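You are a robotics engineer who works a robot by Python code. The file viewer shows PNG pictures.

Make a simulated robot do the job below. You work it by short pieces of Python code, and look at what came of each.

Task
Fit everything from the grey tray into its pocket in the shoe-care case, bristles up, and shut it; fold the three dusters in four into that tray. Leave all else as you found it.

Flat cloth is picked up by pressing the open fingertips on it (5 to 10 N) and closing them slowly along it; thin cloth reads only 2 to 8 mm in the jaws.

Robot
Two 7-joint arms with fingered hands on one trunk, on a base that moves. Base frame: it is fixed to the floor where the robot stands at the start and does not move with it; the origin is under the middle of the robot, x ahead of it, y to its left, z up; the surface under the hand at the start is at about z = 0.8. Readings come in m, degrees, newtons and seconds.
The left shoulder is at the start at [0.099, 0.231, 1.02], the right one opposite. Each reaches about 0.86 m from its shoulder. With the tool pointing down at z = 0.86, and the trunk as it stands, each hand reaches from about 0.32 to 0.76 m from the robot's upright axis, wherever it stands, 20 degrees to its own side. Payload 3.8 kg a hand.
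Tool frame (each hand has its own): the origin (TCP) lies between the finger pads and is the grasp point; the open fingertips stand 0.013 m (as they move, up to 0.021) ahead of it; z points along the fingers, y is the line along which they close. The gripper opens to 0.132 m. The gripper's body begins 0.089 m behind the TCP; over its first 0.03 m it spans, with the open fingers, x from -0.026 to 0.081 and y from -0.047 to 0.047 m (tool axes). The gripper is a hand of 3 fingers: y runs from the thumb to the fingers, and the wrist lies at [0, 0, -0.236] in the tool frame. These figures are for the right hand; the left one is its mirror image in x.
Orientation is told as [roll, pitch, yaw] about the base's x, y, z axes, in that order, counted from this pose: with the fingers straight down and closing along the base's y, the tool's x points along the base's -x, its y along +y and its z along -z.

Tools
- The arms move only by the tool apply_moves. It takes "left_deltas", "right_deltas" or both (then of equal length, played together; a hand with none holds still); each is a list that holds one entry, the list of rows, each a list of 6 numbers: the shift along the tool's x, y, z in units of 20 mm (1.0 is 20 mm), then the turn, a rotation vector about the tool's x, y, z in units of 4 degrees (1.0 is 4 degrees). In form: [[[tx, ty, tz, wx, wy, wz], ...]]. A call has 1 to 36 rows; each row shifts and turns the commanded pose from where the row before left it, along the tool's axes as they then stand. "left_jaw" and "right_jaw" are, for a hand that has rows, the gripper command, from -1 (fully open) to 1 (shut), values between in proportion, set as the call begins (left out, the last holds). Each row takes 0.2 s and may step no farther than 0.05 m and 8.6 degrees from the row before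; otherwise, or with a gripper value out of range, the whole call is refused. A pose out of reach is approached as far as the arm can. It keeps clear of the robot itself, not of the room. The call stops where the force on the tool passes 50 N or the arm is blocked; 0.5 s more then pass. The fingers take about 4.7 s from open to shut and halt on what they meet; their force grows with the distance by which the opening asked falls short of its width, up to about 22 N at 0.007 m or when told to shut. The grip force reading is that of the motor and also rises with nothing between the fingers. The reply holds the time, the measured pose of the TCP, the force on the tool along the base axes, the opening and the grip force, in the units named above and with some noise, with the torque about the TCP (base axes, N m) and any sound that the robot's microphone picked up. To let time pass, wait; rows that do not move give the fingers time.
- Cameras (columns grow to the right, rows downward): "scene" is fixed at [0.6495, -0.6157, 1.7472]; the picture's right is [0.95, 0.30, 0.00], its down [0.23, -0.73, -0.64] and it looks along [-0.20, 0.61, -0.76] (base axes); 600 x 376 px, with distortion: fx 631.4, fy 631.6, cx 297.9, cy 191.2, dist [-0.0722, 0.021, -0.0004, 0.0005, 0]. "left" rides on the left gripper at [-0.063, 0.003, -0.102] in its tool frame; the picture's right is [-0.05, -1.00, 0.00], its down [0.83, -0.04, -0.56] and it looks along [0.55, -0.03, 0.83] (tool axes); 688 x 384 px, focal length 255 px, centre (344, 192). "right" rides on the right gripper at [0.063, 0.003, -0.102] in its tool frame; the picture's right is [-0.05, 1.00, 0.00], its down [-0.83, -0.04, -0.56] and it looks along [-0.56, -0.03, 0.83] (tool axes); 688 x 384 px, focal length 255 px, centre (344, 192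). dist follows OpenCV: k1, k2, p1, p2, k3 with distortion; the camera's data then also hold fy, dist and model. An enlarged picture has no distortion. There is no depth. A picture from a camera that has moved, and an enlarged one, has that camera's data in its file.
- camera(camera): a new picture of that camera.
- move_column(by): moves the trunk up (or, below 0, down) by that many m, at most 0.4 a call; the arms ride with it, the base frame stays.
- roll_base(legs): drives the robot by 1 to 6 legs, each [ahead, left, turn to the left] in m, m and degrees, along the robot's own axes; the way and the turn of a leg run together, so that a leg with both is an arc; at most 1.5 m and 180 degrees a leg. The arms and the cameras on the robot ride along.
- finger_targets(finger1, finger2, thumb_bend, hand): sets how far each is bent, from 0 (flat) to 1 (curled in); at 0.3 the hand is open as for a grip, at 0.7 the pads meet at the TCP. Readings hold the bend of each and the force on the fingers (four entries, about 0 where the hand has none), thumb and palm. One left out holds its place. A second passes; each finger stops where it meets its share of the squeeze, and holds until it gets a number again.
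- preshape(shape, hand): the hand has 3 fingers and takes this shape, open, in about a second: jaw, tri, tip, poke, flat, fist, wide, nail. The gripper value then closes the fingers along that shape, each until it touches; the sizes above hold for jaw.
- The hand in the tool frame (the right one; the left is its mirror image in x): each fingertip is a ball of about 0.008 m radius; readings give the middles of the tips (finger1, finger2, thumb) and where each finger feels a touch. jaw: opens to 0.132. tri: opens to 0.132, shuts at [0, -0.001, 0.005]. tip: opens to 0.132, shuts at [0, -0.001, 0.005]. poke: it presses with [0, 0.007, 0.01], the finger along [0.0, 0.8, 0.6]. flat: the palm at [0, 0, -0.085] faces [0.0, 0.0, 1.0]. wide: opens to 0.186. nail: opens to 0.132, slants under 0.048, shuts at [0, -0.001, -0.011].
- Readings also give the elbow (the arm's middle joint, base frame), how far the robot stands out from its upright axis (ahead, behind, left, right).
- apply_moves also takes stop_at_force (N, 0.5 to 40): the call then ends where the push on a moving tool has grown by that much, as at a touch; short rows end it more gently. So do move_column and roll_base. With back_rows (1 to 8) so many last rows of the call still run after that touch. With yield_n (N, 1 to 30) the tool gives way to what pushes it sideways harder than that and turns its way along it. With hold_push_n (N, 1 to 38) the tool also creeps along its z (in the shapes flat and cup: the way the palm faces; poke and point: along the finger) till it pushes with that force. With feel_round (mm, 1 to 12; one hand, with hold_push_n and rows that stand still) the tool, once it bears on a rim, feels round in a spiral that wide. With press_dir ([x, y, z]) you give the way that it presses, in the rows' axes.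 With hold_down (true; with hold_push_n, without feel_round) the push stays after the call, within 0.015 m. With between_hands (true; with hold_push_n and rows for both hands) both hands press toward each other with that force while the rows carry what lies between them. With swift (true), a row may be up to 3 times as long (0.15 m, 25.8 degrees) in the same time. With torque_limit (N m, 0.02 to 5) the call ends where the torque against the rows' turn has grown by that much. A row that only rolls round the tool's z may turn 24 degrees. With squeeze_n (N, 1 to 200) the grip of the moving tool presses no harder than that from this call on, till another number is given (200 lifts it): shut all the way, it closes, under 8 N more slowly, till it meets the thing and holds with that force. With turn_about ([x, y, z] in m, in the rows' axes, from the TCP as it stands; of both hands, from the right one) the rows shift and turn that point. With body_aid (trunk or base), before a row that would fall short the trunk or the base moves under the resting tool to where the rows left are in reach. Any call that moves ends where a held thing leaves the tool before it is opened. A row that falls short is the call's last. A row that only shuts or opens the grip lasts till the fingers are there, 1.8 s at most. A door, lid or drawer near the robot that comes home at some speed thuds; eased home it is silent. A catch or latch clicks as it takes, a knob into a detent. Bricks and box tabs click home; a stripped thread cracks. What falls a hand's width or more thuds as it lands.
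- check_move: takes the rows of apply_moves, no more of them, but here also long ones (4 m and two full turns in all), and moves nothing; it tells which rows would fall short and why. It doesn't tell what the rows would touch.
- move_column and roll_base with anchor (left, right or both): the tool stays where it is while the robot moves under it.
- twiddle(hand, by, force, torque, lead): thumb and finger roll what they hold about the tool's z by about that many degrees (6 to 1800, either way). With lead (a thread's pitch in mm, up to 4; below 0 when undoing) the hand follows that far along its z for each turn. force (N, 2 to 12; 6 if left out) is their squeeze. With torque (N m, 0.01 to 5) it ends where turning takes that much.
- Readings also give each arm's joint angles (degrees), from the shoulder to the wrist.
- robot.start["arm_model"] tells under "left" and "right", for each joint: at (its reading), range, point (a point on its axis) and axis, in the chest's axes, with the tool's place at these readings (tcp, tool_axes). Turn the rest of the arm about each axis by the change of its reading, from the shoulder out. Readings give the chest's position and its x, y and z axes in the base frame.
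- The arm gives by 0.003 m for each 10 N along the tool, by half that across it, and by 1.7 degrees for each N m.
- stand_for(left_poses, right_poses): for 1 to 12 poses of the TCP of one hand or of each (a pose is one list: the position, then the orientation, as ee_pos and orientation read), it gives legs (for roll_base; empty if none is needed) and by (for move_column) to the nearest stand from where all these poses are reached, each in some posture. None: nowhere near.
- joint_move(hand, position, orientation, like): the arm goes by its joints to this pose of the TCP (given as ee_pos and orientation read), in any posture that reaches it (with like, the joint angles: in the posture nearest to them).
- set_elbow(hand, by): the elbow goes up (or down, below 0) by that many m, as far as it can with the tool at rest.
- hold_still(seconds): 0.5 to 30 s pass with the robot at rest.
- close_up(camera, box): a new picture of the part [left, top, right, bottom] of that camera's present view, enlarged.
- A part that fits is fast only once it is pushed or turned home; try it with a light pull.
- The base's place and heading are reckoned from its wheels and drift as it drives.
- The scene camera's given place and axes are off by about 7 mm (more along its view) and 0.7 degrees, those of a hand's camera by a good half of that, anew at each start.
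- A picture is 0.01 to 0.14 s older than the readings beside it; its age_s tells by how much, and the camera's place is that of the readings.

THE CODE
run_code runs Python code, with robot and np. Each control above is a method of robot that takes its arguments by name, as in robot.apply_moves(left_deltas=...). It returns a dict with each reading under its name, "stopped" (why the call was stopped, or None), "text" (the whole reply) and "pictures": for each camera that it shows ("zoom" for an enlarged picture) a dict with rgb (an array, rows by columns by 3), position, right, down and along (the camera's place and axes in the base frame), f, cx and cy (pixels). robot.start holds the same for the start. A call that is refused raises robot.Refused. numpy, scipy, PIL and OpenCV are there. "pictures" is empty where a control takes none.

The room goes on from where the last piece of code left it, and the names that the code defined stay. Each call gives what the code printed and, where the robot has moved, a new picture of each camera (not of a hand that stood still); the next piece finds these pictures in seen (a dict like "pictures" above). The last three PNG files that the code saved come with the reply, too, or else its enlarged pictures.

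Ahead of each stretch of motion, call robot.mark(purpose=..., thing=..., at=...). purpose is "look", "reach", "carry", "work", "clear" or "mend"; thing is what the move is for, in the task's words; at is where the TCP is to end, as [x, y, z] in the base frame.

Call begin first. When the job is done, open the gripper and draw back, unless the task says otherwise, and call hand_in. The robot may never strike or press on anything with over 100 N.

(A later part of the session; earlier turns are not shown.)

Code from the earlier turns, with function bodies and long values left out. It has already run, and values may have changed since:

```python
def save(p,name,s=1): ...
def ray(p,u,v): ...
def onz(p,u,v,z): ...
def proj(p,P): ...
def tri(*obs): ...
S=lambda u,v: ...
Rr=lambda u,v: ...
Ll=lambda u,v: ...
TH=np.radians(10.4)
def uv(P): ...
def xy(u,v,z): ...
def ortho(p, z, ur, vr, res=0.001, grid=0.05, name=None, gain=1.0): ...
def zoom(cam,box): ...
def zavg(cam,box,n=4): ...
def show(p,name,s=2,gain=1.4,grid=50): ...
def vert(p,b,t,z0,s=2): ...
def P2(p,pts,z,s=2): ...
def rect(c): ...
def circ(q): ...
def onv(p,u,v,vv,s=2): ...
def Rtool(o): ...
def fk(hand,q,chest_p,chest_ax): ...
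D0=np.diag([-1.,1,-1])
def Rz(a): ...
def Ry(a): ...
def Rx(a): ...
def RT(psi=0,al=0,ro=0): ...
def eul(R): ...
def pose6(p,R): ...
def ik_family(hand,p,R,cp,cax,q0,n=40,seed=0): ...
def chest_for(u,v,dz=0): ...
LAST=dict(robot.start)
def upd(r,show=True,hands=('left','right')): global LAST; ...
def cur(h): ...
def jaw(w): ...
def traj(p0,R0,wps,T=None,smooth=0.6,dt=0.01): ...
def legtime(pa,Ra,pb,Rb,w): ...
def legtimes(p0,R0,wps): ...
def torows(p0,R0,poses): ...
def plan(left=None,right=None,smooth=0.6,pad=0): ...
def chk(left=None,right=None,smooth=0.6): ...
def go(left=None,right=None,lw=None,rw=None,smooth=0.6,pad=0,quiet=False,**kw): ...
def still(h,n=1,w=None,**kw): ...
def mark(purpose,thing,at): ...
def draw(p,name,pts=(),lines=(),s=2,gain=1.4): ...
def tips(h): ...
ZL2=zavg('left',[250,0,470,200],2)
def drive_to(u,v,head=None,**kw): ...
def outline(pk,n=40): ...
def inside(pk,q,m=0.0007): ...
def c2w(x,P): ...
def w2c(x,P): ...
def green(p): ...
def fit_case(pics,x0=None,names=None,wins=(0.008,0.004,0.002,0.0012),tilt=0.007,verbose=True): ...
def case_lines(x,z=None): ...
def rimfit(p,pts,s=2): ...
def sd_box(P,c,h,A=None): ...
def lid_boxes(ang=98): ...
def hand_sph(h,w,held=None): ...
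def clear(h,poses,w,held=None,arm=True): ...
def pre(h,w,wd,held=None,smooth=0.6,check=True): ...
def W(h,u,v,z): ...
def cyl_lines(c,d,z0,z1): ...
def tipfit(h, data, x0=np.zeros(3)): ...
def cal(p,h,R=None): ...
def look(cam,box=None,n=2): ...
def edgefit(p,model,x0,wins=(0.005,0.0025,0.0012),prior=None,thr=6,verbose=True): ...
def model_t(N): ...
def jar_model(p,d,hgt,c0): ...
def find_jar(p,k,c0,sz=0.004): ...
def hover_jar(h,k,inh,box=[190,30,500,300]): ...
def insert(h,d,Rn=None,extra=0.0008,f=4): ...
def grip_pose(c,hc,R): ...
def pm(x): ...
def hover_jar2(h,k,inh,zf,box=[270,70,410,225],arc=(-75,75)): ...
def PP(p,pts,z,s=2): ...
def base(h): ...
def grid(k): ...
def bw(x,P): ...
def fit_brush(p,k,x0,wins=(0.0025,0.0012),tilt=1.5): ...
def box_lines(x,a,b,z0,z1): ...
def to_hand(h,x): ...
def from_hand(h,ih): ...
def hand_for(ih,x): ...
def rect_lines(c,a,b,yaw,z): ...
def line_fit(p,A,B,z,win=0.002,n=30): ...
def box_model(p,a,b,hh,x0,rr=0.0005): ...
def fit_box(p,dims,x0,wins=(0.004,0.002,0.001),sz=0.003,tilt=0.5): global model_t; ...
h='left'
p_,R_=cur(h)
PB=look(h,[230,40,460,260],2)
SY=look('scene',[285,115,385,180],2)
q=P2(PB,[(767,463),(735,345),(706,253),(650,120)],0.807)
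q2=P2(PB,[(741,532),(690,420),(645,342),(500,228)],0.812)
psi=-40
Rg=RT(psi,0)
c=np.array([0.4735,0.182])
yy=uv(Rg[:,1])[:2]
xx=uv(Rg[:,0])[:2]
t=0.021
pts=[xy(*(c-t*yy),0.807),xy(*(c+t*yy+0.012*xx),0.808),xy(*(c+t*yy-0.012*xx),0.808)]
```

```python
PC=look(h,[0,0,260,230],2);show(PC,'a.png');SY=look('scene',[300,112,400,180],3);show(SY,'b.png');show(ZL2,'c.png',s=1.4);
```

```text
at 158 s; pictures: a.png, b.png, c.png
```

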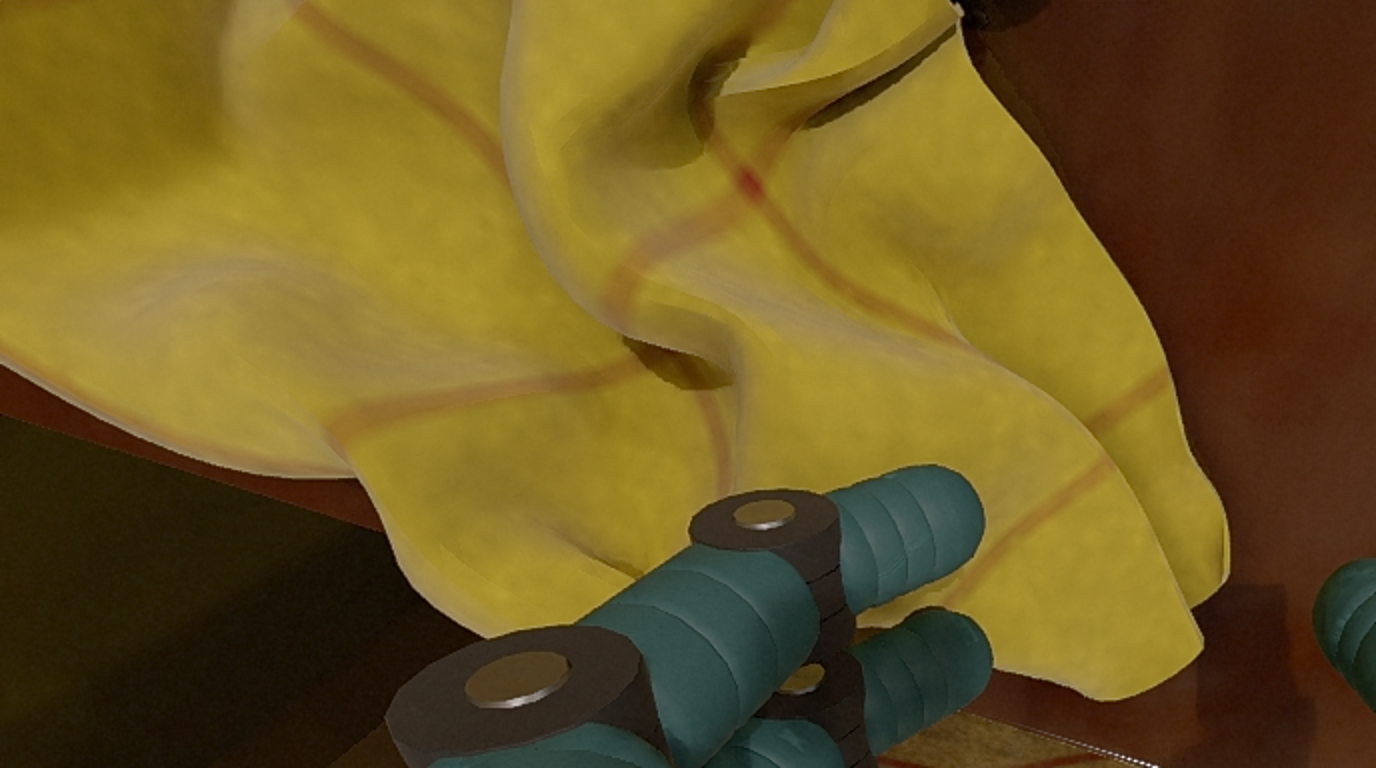

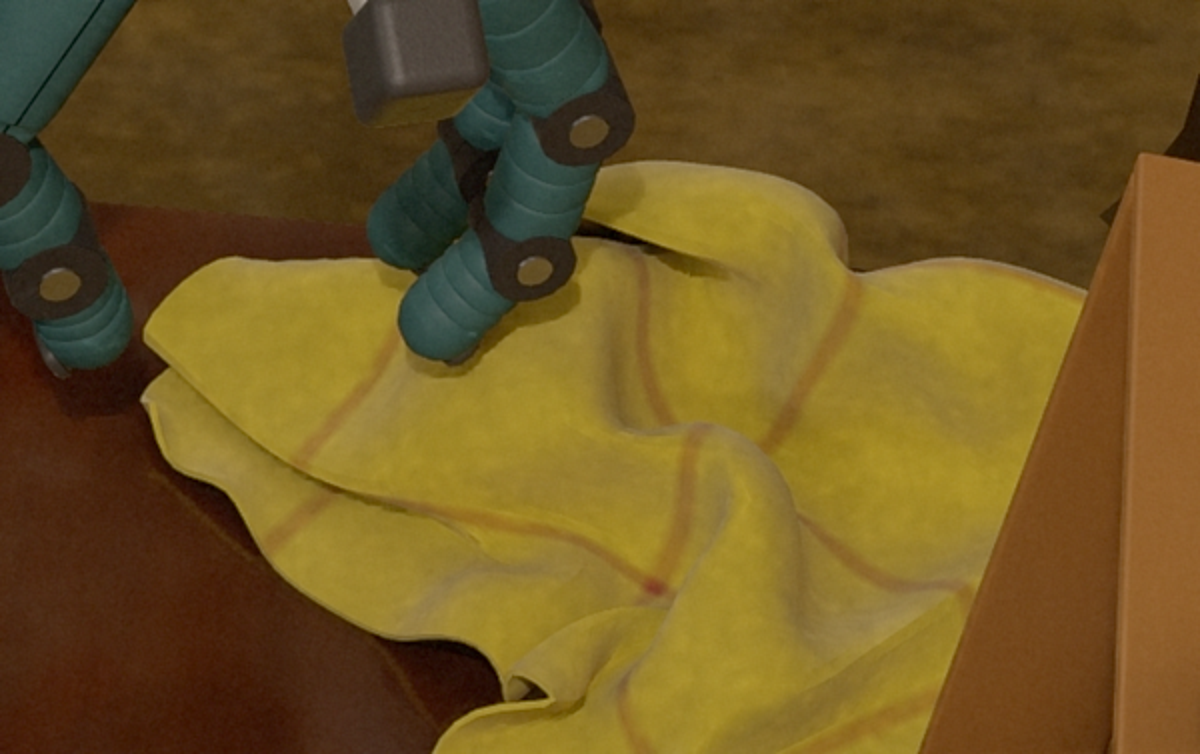

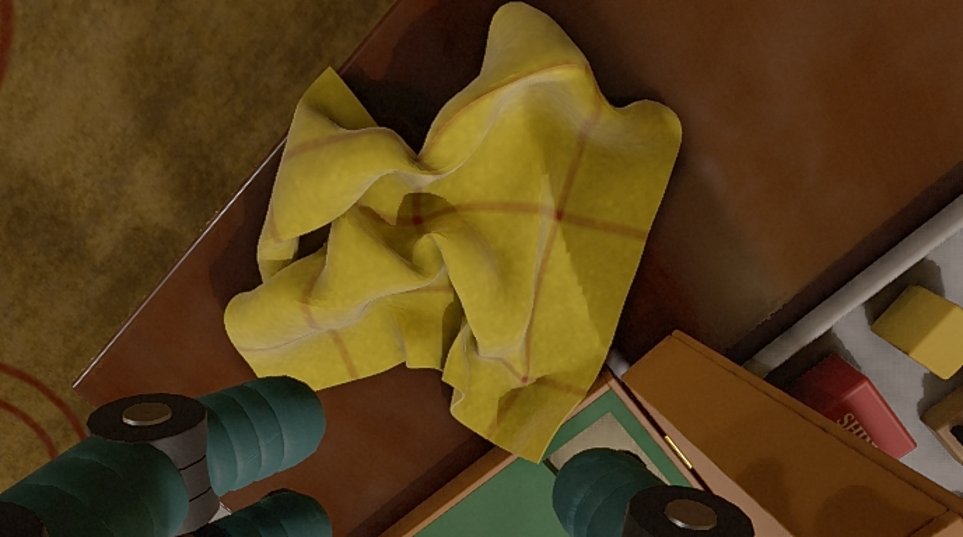

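```python
Rg=RT(-40,0);gB=xy(0.4835,0.185,0.8215)
mark('mend','yellow duster',gB)
r=go(left=[(gB+[0,0,0.022],Rg,0.08),(gB,Rg,0.04)],lw=0.032,smooth=0.4)
r=still(h,4,hold_push_n=5)
show(look(h,[230,60,460,260],1),'a.png',s=1.5);show(look('scene',[285,115,385,190],2),'c.png',s=1.5);
```

```text
t=159.8 stopped=None
  left uv [0.4834 0.1855 0.8218] ro/al/psi [ -0.1   0.3 -40.2] F [0.0, 0.1, 0.3] w 0.0332 gf 0.1 ff [0.1, 0.0, 0.0, 0.1, 0.0, 0.0] elb [0.376 0.464 1.067] q [109  92 -65 139 -78  87 -56]
  TEXT: left joints allow a turn about the tool's z of: [110.0, -220.0] | stops so far: 1
t=160.7 stopped=None
  left uv [0.4834 0.1858 0.8193] ro/al/psi [  0.2   0.2 -40.1] F [-0.5, 0.6, 5.1] w 0.0328 gf 0.1 ff [0.1, 0.0, 0.0, 0.0, 0.0, 0.1] elb [0.377 0.464 1.066] q [109  91 -65 139 -78  87 -56]
  TEXT: left joints allow a turn about the tool's z of: [110.0, -220.0] | stops so far: 1
at 161 s; pictures: scene, left, a.png, c.png
```

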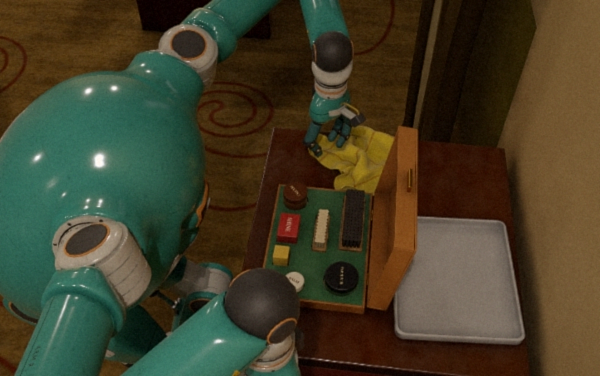

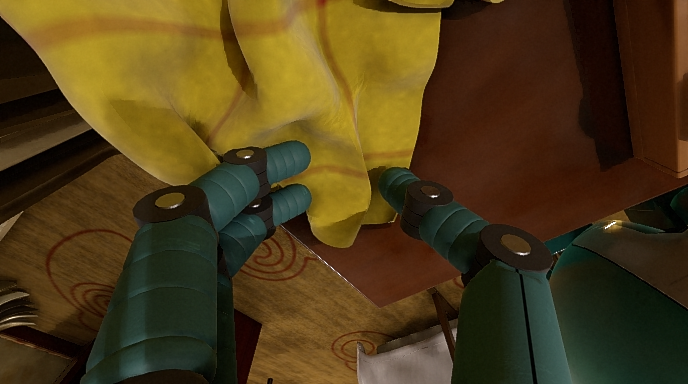

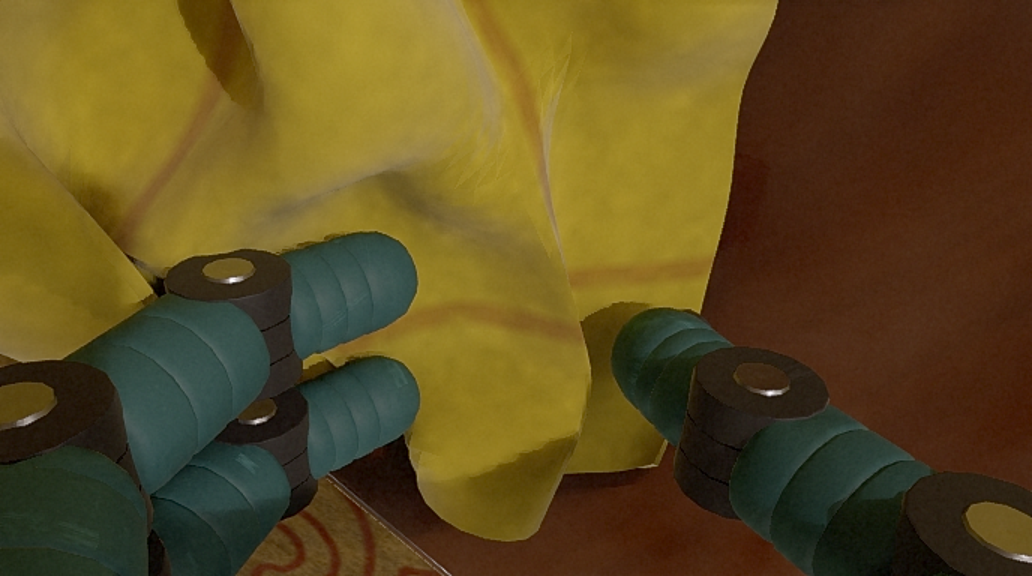

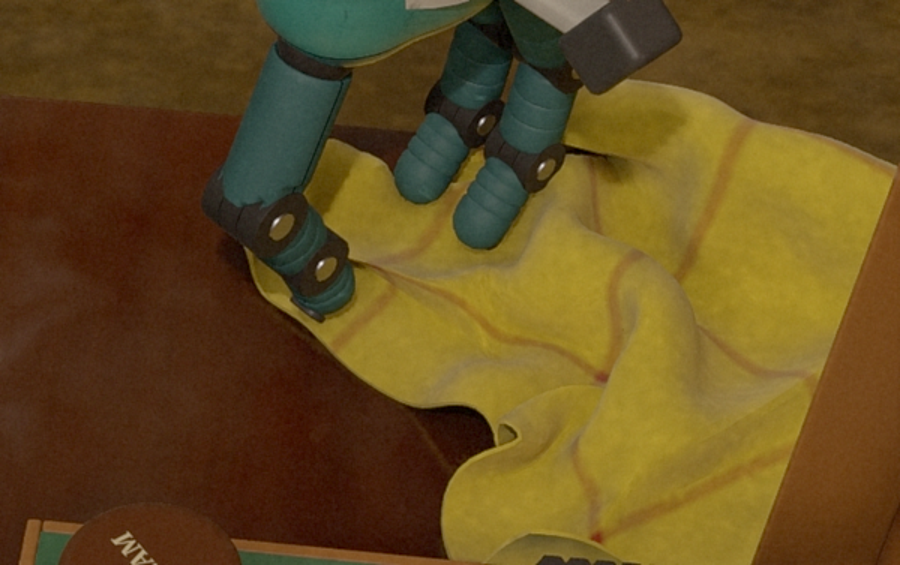

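```python
r=still(h,1,w=0.0,hold_push_n=5,squeeze_n=15);print(LAST['left_fingertips'])
p_,R_=cur(h);mark('carry','yellow duster',p_+[0,0,0.05])
r=go(left=[(p_+[0,0,0.05],Rg,0.06)],smooth=0.4);print(LAST['left_fingertips'])
show(look(h,[230,40,460,260],2),'b.png',s=1.5);show(look('scene',[285,100,385,185],2),'c.png',s=1.5);
```

```text
t=162.9 stopped=None
  left uv [0.4836 0.1851 0.8185] ro/al/psi [  0.1   0.2 -40.2] F [0.3, 0.0, 3.1] w 0.0 gf 14.8 ff [0.1, 0.0, 0.0, 0.0, 0.0, 0.0] elb [0.377 0.464 1.065] q [109  91 -66 139 -78  87 -56]
  TEXT: left joints allow a turn about the tool's z of: [110.0, -220.0] | stops so far: 1
[[-0.0119, 0.0046, 0.0067], [0.0124, 0.0045, 0.0035], [-0.0007, -0.0085, 0.0042]]
t=164.6 stopped=None
  left uv [0.4833 0.1854 0.8684] ro/al/psi [  0.    0.2 -40.2] F [0.1, 0.2, -0.3] w 0.0 gf 14.9 ff [0.0, 0.0, 0.0, 0.0, 0.0, 0.0] elb [0.373 0.462 1.08 ] q [114  92 -61 136 -70  93 -57]
  TEXT: left joints allow a turn about the tool's z of: [120.0, -230.0] | stops so far: 1
[[-0.0119, 0.0046, 0.0067], [0.0124, 0.0045, 0.0035], [0.0004, -0.007, 0.0043]]
at 165 s; pictures: scene, left, b.png, c.png
```

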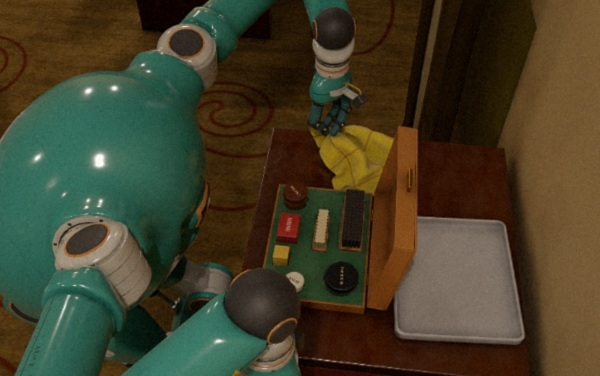

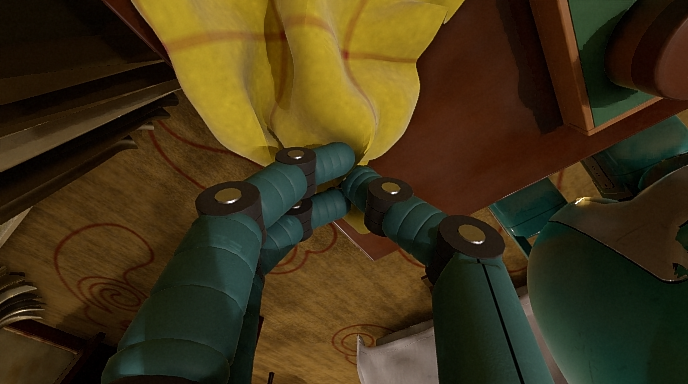

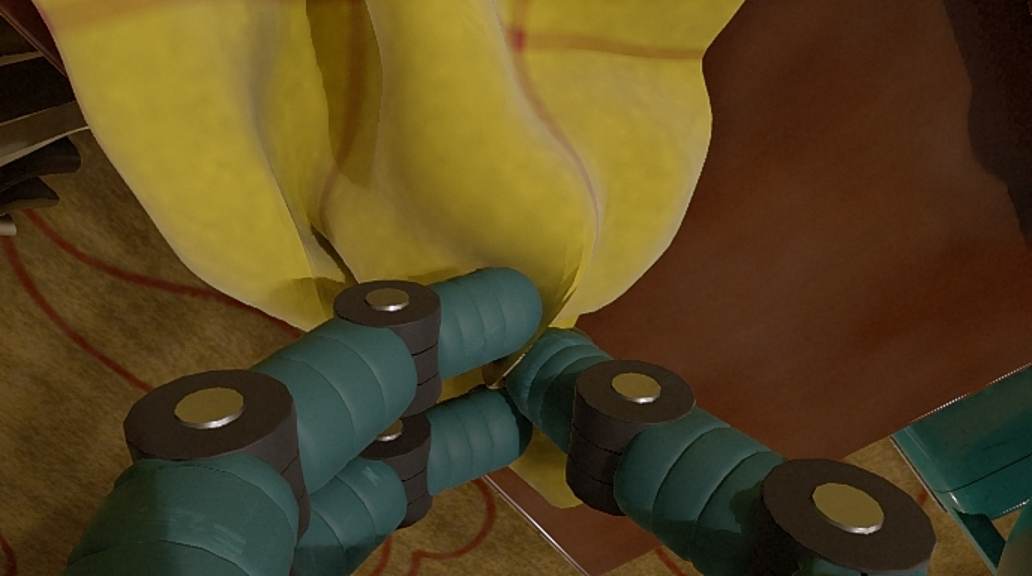

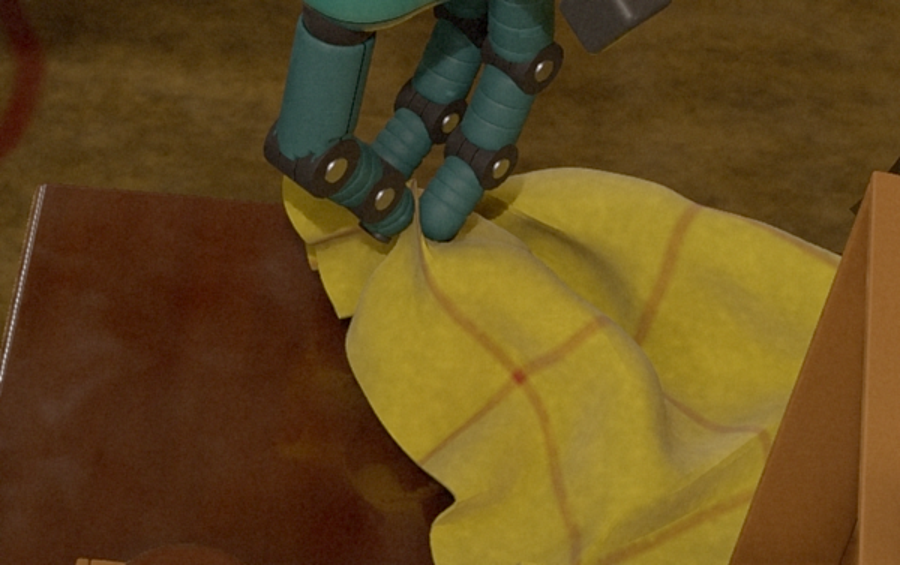

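```python
e=xy(0.53,0.175,1.135)
w=[(xy(0.505,0.18,0.98),RT(-60,-15),0.12),(e,RT(-85,-42),0.12)]
cm=chk(left=w);assert 'every row' in cm['text']
mark('carry','yellow duster',e)
r=go(left=w);print(LAST['left_fingertips'])
show(look(h),'b.png',s=1.6);show(look('scene',[270,0,450,210],2),'c.png',s=2);
```

```text
15 rows: every row is in reach
left fingertips at the last pose, as now bent (base frame): [[0.496, 0.257, 1.138], [0.491, 0.276, 1.125], [0.483, 0.264, 1.132]]
t=168.0 stopped=None
  left uv [0.5288 0.176  1.1352] ro/al/psi [ -0.  -42.3 -84.6] F [-0.5, 0.4, 0.0] w 0.0 gf 14.8 ff [0.0, 0.1, 0.0, 0.0, 0.0, 0.0] elb [0.337 0.471 1.11 ] q [ 124   98  -43   99  -37   94 -120]
  TEXT: left joints allow a turn about the tool's z of: [70.0, -300.0] | stops so far: 1
[[-0.0115, 0.003, 0.0063], [0.0124, 0.0045, 0.0035], [0.0004, -0.007, 0.0043]]
at 169 s; pictures: scene, left, b.png, c.png
```

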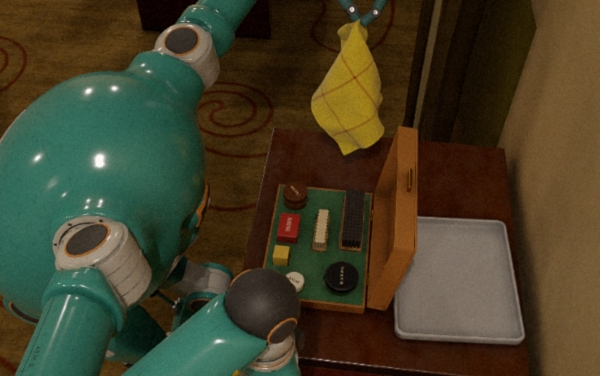

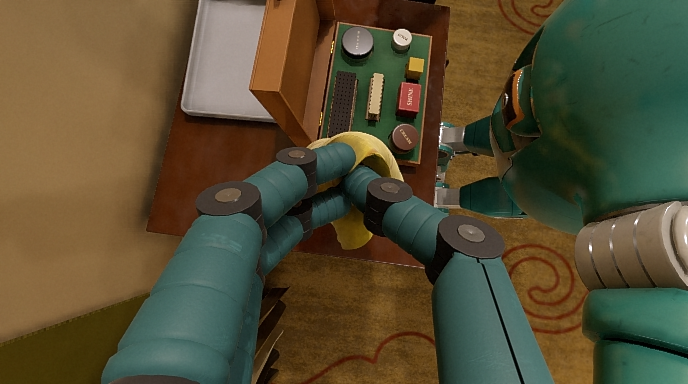

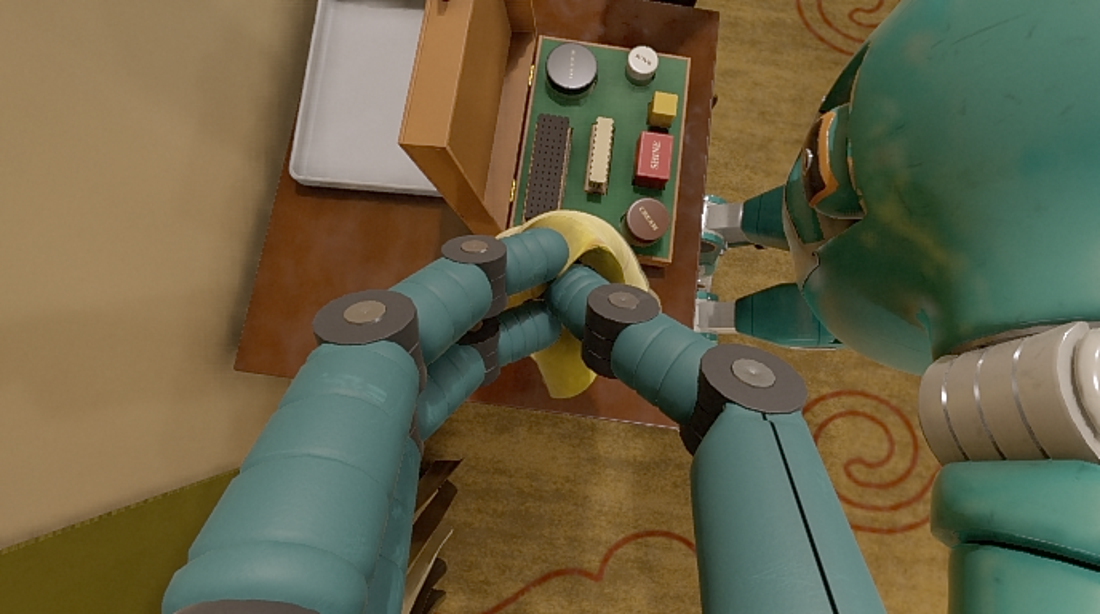

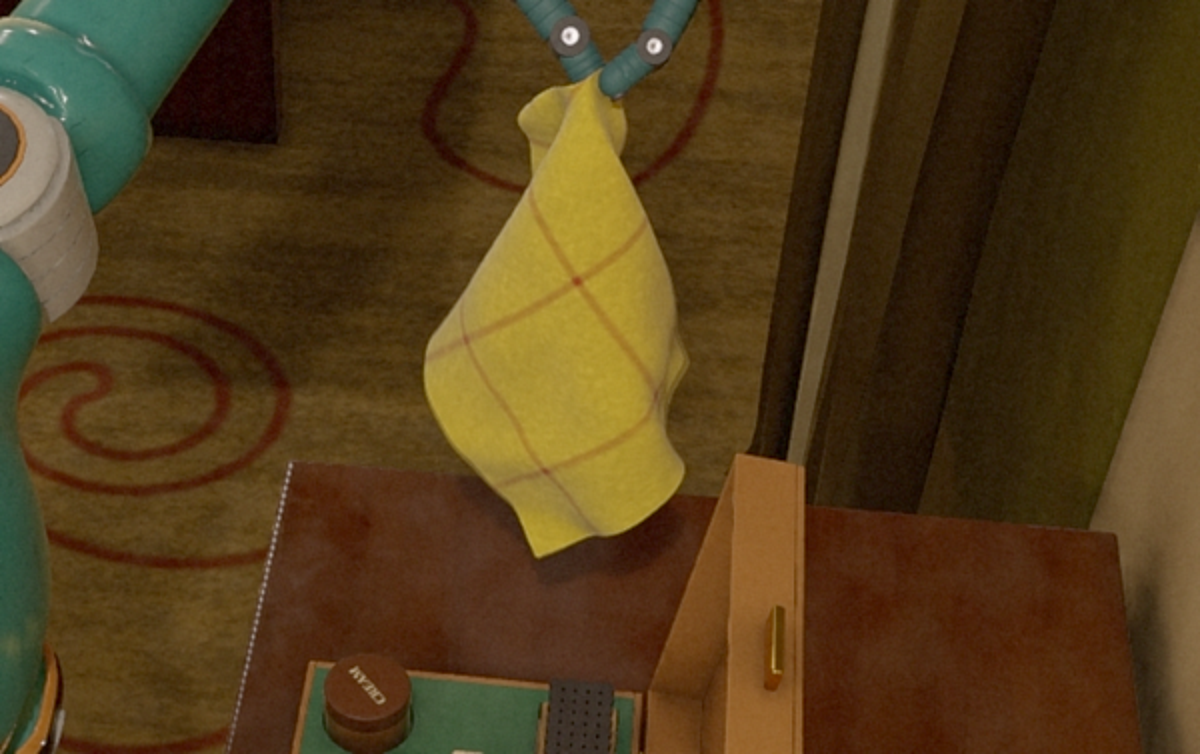

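```python
h='right';HG=np.array([0.578,0.8225]);VT=-0.062
def lidpt(phi,d,n,v=None):
    a=np.radians(phi);q=HG+d*np.array([-np.cos(a),np.sin(a)])+n*np.array([np.sin(a),np.cos(a)]);return xy(q[0],VT if v is None else v,q[1])
def Rlean(th,psi=90):  # wrist leans toward the robot by th
    return Rz(np.degrees(TH))@Ry(-th)@Rz(psi)@D0
print(uv(Rlean(20)[:,2]),uv(Rlean(20)[:,1]))
mark('reach','lid of the shoe-care case',lidpt(98,0.195,0.02))
r=drive_to(0.04,-0.046,anchor='left')
R0_=Rlean(3);g=lidpt(98,0.1905,0.0198)-0.005*R0_[:,2]
w=[(xy(0.53,-0.25,1.045),RT(72,0)),(g+xy(-0.012,-0.01,0.045),R0_),(g+[0,0,0.03],R0_,0.08)]
B,P,rows=plan(right=w);print(clear(h,P[h],0.026));cm=chk(right=w)
```

```text
[ 0.342   0.     -0.9397] [-0.9397  0.     -0.342 ]
t=171.1 stopped=None
  left uv [0.5294 0.1774 1.1349] ro/al/psi [  0.4 -42.1 -85. ] F [-0.2, 0.4, 0.1] w 0.0 gf 15.4 ff [0.0, 0.0, 0.0, 0.0, 0.1, 0.0] elb [0.318 0.443 1.111] q [ 126   87  -47   85  -45   98 -125]
  right uv [ 0.3939 -0.4174  0.9707] ro/al/psi [ 0.   0.1 45.4] F [-0.1, 0.2, 0.0] w 0.0257 gf 0.2 ff [0.1, 0.0, 0.0, 0.1, 0.2, 0.0] elb [ 0.173 -0.587  1.1  ] q [ 139  115  -76  123  119 -108  -92]
  TEXT: stops so far: 1
base [ 0.0413 -0.0488  0.    ] 9.9 chest [ 0.0951 -0.0437  1.0053]
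{'lid': (0.023, 16, (0.01, 0.02, 0.0)), 'wall': (0.17, 16, (0.0, -0.05, -0.04)), 'glass': (0.211, 6, (0.0, -0.02, 0.0)), 'forearm': (0.207, 16, [0.41, -0.27, 1.2]), 'reach': 0.58}
17 rows: every row is in reach
right fingertips at the last pose, as now bent (base frame): [[0.606, 0.037, 1.037], [0.602, 0.06, 1.037], [0.646, 0.056, 1.04]]
at 171 s; pictures: scene, right
```

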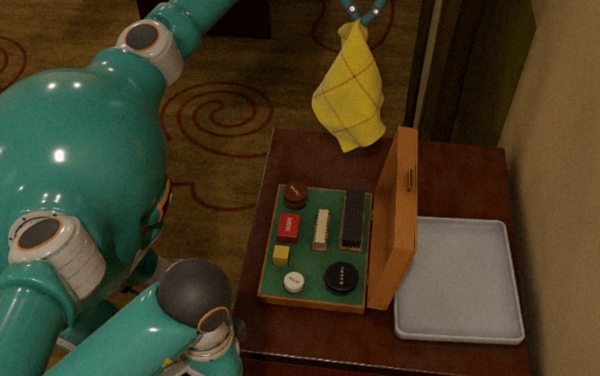

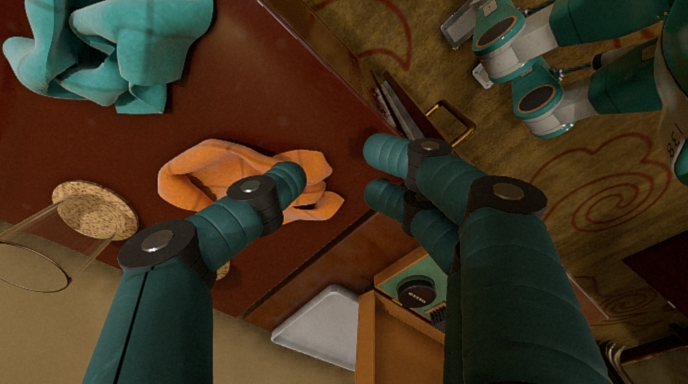

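```python
RB=look('right');ZT4=look('right',[0,0,230,128],3);ZO4=look('right',[150,115,360,235],3)
mark('reach','lid of the shoe-care case',g)
r=go(right=w,rw=0.024)
PT=look(h,[240,60,450,260],2)
def tab_lines(phi):
    Ls=[]
    for d in (0.181,0.195): Ls.append([lidpt(phi,d,n,VT+dv) for n,dv in ((0.017,-0.021),(0.0225,-0.021),(0.0225,0.021),(0.017,0.021),(0.017,-0.021))])
    Ls.append([lidpt(phi,0.181,n,VT+dv) for n,dv in ((0,-0.06),(0,0.126),(0.034,0.126),(0.034,-0.06))]);return Ls
draw(PT,'a.png',pts=tips(h),lines=tab_lines(98),s=1.6);draw(look('left',[190,0,350,100]),'b.png',pts=tips(h),lines=tab_lines(98),s=1.5);
```

```text
t=175.7 stopped=None
  right uv [ 0.6231 -0.0613  1.0432] ro/al/psi [-3.1 -0.2 89.9] F [-0.2, 0.1, -0.6] w 0.0243 gf 0.1 ff [0.0, 0.0, 0.1, 0.0, 0.0, 0.0] elb [ 0.425 -0.27   1.171] q [ 148   36  -79   54  108 -107 -127]
  TEXT: right joints allow a turn about the tool's z of: [310.0, -40.0] | stops so far: 1
at 176 s; pictures: scene, right, a.png, b.png
```

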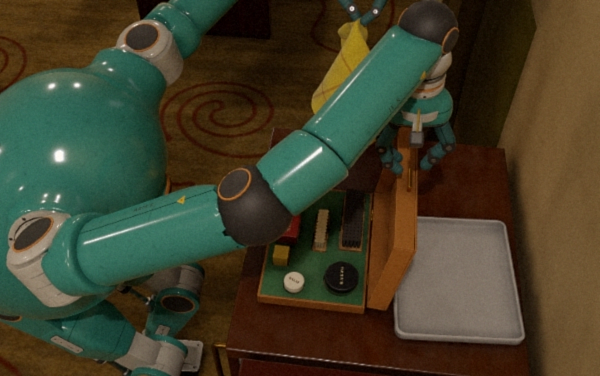

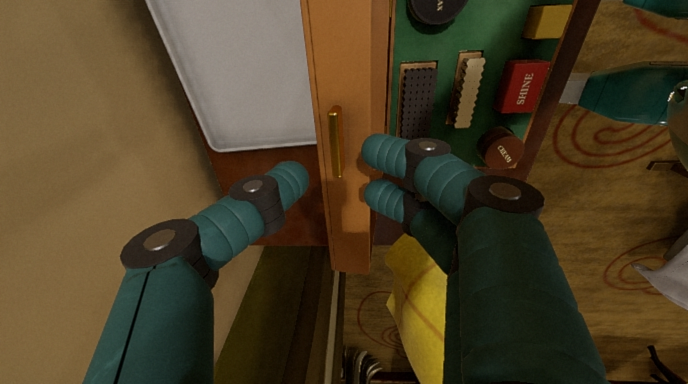

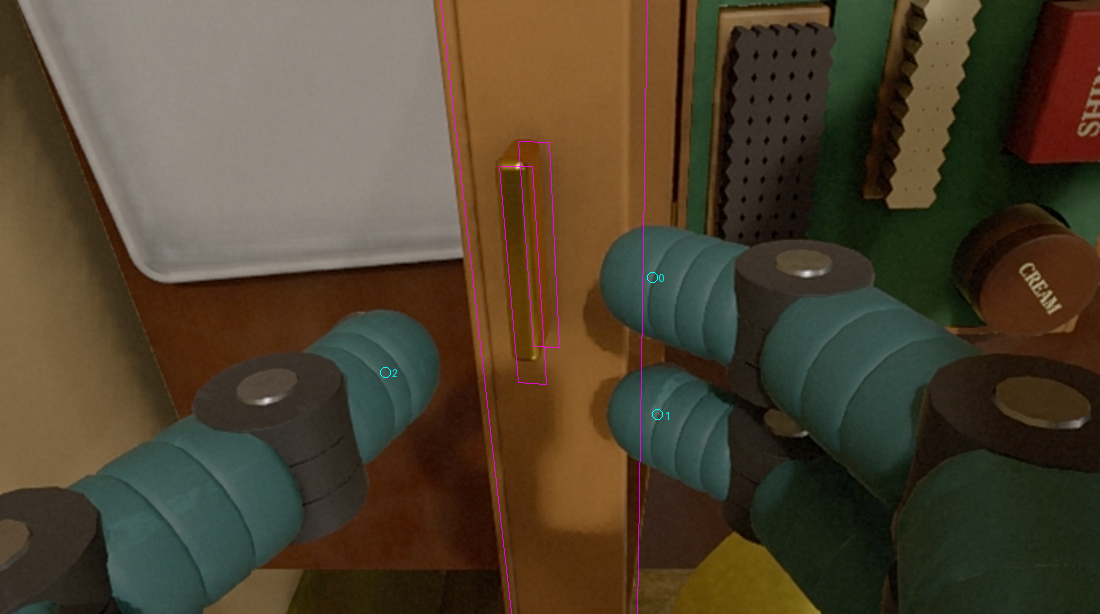

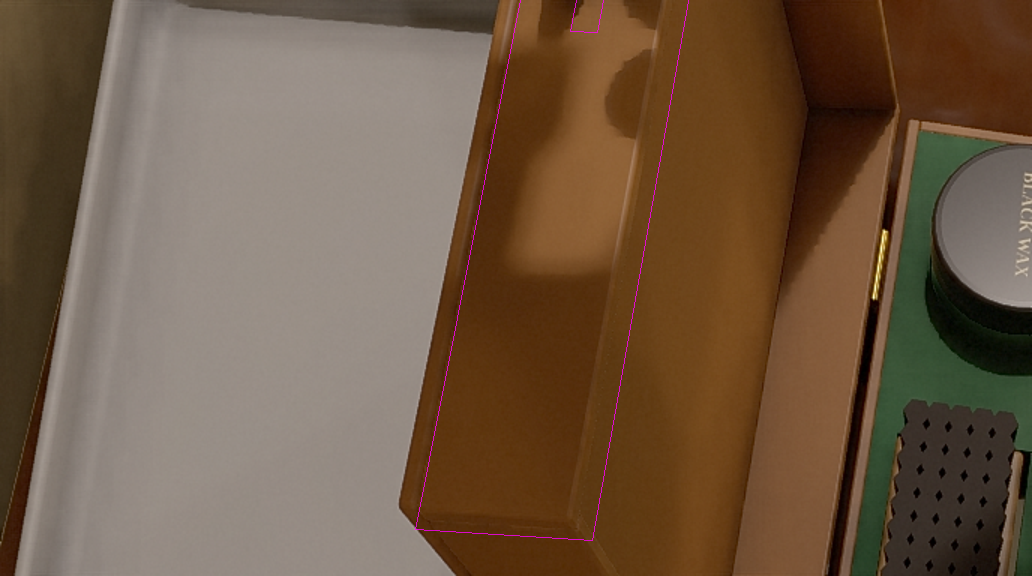

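```python
PF=look(h);PE=look(h,[300,240,400,296],2);show(PE,'a.png',s=1.2)
for z in (0.996,0.999,1.002):
    print(z,'far edge',P2(PF,[(351,272.5)],z,1)[0],'tab base near',P2(PT,[(531,141)],z,1.6)[0],'tab top',P2(PT,[(511,163),(528,361)],z+0.014,1.6).ravel(),'wall',P2(PT,[(436,10),(628,10)],z,1.6)[:,0])
print('case lb corner',P2(PT,[(718,5)],0.8195,1.6),P2(PF,[(526,10),(524,39)],0.84,1))
```

```text
0.996 far edge [0.622  0.0601 0.996 ] tab base near [ 0.6235 -0.0824  0.996 ] tab top [ 0.6258 -0.0827  1.01    0.6256 -0.0443  1.01  ] wall [0.638  0.6061]
0.999 far edge [0.6217 0.0564 0.999 ] tab base near [ 0.6232 -0.0832  0.999 ] tab top [ 0.6255 -0.0836  1.013   0.6252 -0.0461  1.013 ] wall [0.6375 0.6062]
1.002 far edge [0.6215 0.0526 1.002 ] tab base near [ 0.623 -0.084  1.002] tab top [ 0.6251 -0.0845  1.016   0.6249 -0.0479  1.016 ] wall [0.6369 0.6063]
case lb corner [[ 0.5677 -0.0801  0.8195]] [[ 0.4568 -0.1207  0.84  ]
 [ 0.4509 -0.0972  0.84  ]]
at 176 s; pictures: a.png
```

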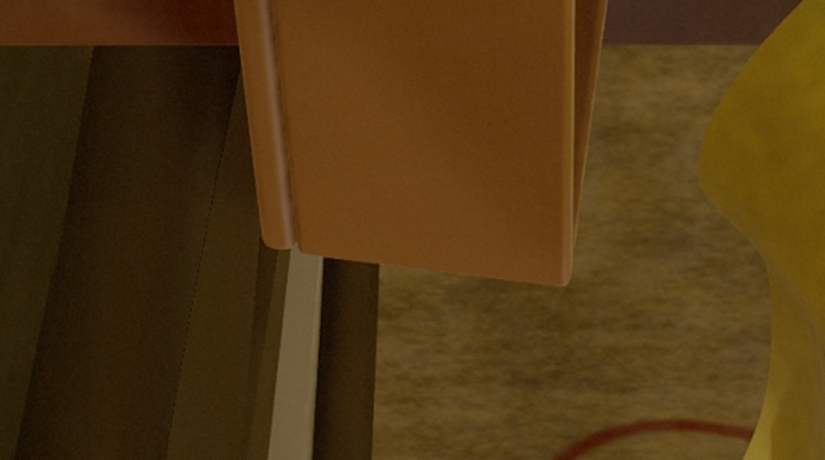

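```python
HG=np.array([0.5792,0.820]);VT=-0.0635
R0_=Rlean(3);g=lidpt(98,0.1905,0.0198)-0.005*R0_[:,2]
mark('reach','lid of the shoe-care case',g)
r=go(right=[(g,R0_,0.03)],rw=0.013,smooth=0.4,stop_at_force=3)
show(look(h,[240,80,450,260],1),'b.png',s=1.2)
w=[]
for ph in np.linspace(98,58,9)[1:]:
    Rn=Rlean(3+27*(98-ph)/40);w.append((lidpt(ph,0.1905,0.0198)-0.005*Rn[:,2],Rn,0.06))
cm=chk(right=w);assert 'every row' in cm['text'] and not r['stopped']
mark('work','lid of the shoe-care case',w[-1][0])
r=go(right=w)
draw(look(h,[240,80,450,260],2),'a.png',pts=tips(h),lines=tab_lines(58),s=1.5);draw(look('left',[190,0,450,170]),'c.png',s=1.5);
```

```text
t=178.0 stopped=None
  right uv [ 0.6247 -0.0641  1.0115] ro/al/psi [-3.1  0.3 89.9] F [0.0, -0.1, 0.8] w 0.0128 gf 0.0 ff [0.4, 0.7, 0.0, 0.0, 0.1, 0.0] elb [ 0.433 -0.284  1.156] q [ 145   38  -78   60  107 -104 -124]
  TEXT: right joints allow a turn about the tool's z of: [310.0, -50.0] | stops so far: 1
15 rows: every row is in reach
right fingertips at the last pose, as now bent (base frame): [[0.489, 0.013, 0.985], [0.484, 0.036, 0.985], [0.511, 0.029, 1.0]]
t=181.4 stopped=None
  right uv [ 0.4929 -0.0641  0.9961] ro/al/psi [-29.8  -0.4  90.1] F [0.2, 0.4, -0.2] w 0.0124 gf 0.0 ff [0.1, 0.0, 0.0, 0.0, 0.1, 0.0] elb [ 0.395 -0.364  1.198] q [152  54 -79 120  96 -92 -81]
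  TEXT: right joints allow a turn about the tool's z of: [250.0, -90.0] | stops so far: 1
at 181 s; pictures: scene, right, b.png, a.png, c.png
```

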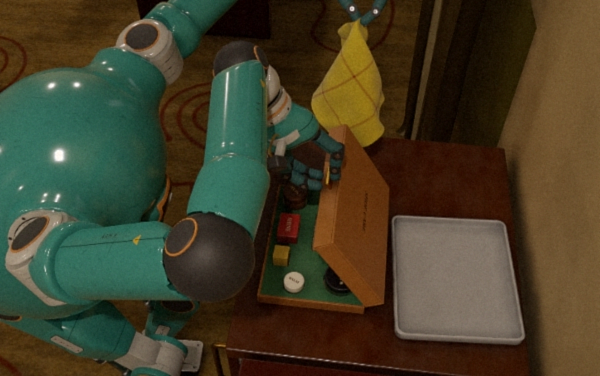

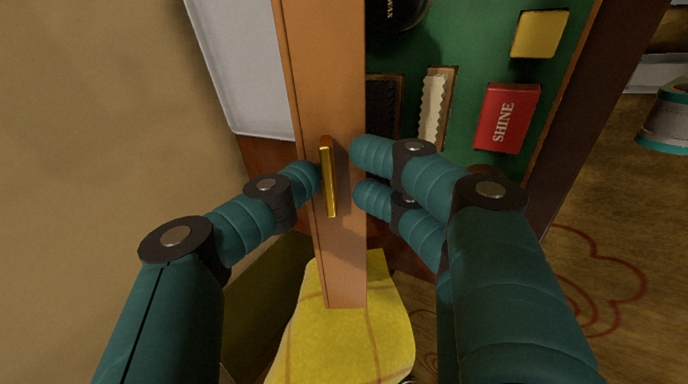

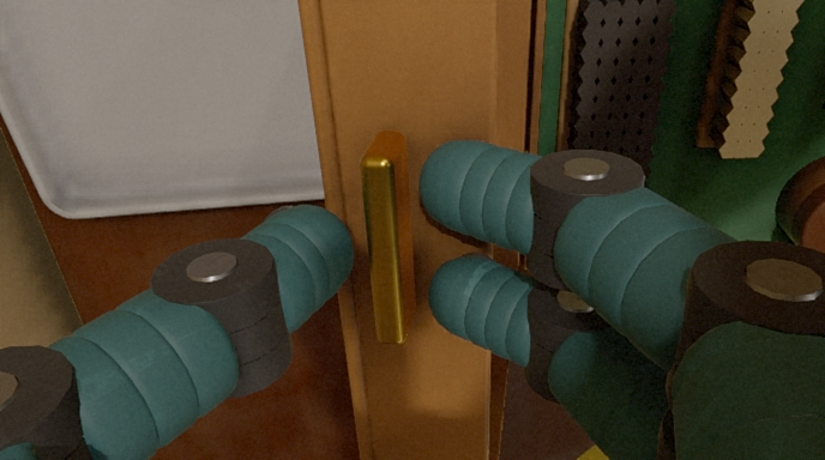

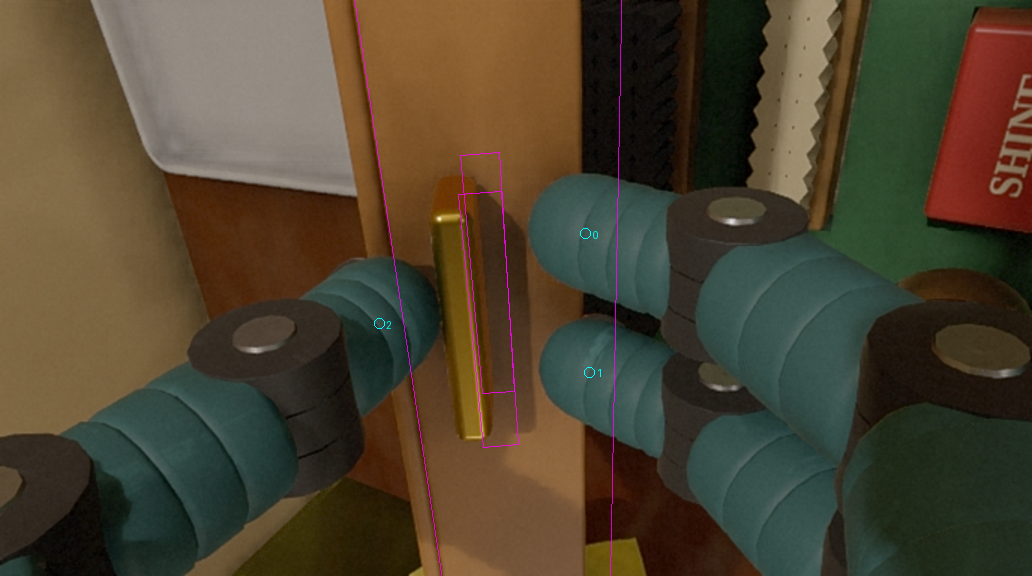

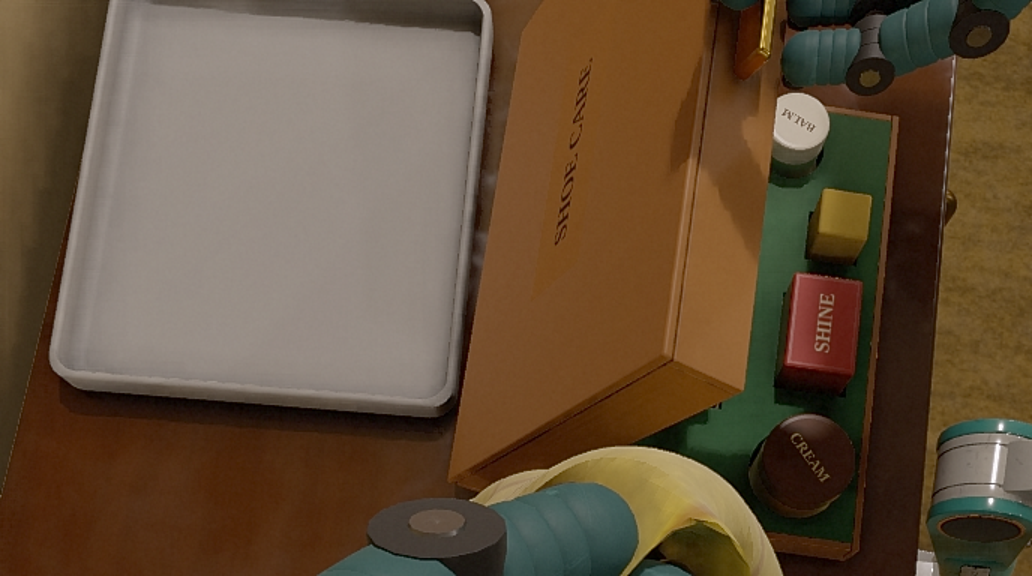

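```python
w=[]
for ph in np.linspace(58,26,7)[1:]:
    Rn=Rlean(30+14*(58-ph)/32);w.append((lidpt(ph,0.1905+0.003*(58-ph)/32,0.0198)-0.005*Rn[:,2],Rn,0.06))
cm=chk(right=w);assert 'every row' in cm['text']
mark('work','lid of the shoe-care case',w[-1][0])
r=go(right=w)
draw(look(h,[240,80,450,260],2),'a.png',pts=tips(h),lines=tab_lines(26),s=1.5);draw(look('left',[300,0,500,130]),'c.png',s=1.5);
```

```text
13 rows: every row is in reach
right fingertips at the last pose, as now bent (base frame): [[0.411, -0.002, 0.913], [0.406, 0.022, 0.912], [0.429, 0.014, 0.935]]
t=184.2 stopped=None
  right uv [ 0.4091 -0.0637  0.9272] ro/al/psi [-43.9   0.1  90.2] F [-2.4, 0.4, 0.7] w 0.0135 gf 0.1 ff [0.1, 0.1, 0.0, 0.0, 2.5, 0.1] elb [ 0.399 -0.294  1.211] q [156  42 -84 144  84 -95 -45]
  TEXT: right joints allow a turn about the tool's z of: [220.0, -120.0] | stops so far: 1
at 184 s; pictures: scene, right, a.png, c.png
```

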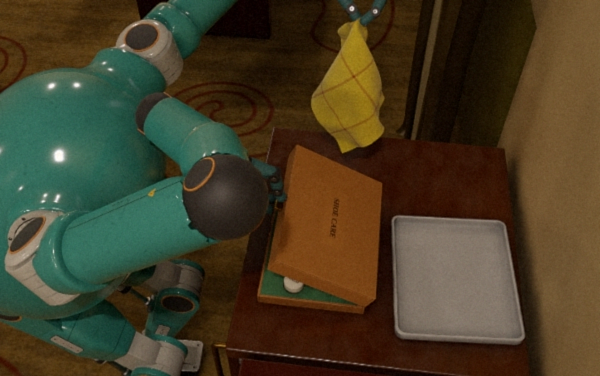

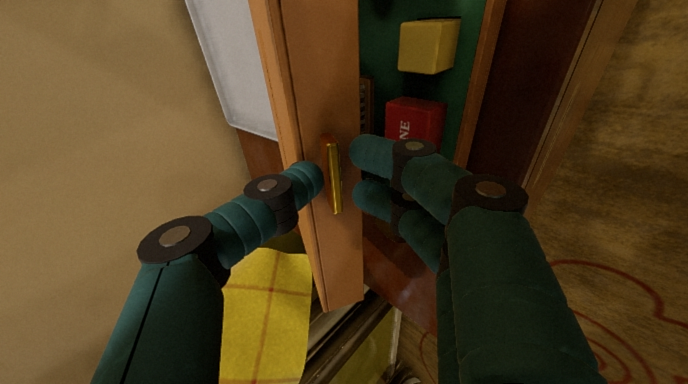

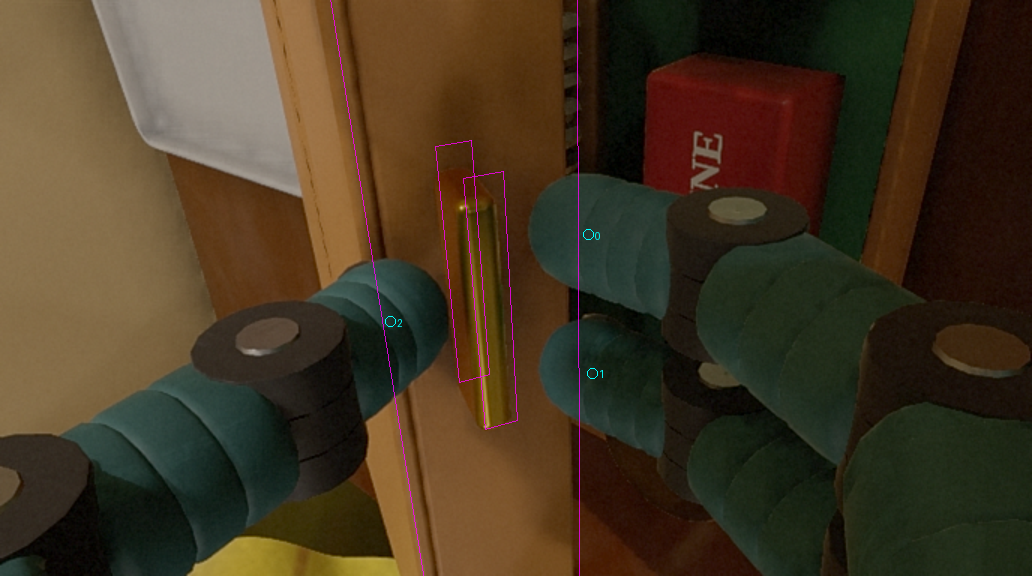

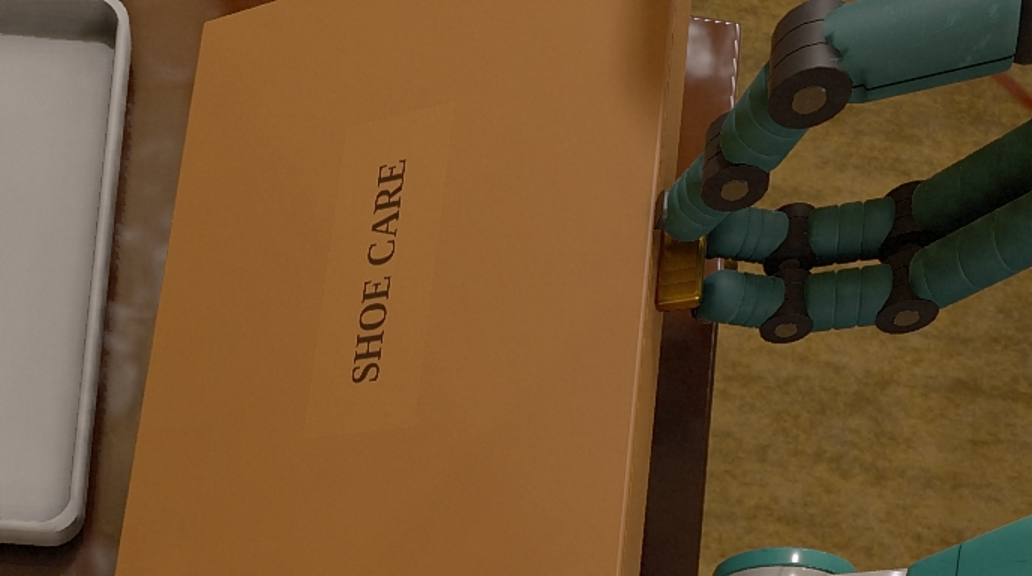

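```python
print(LAST['right_bend'])
r=robot.finger_targets(hand='right',thumb_bend=0.3);upd(r,True,('right',));print(LAST['right_bend'],LAST['right_fingertips'])
draw(look(h,[240,80,450,260],2),'a.png',pts=tips(h),lines=tab_lines(26),s=1.5);
```

```text
[0.66, 0.66, 0.66]
t=185.5 stopped=None
  right uv [ 0.408  -0.0638  0.9292] ro/al/psi [-44.5   0.   90.2] F [-5.3, -1.4, 4.7] w 0.04 gf 4.1 ff [0.1, 0.0, 0.0, 0.0, 8.7, 0.0] elb [ 0.399 -0.293  1.213] q [157  41 -83 144  84 -96 -44]
  TEXT: stops so far: 1
[0.66, 0.66, 0.53] [[0.0117, 0.0141, 0.0048], [-0.0119, 0.0147, 0.0053], [-0.0001, -0.0393, 0.0041]]
at 186 s; pictures: scene, right, a.png
```

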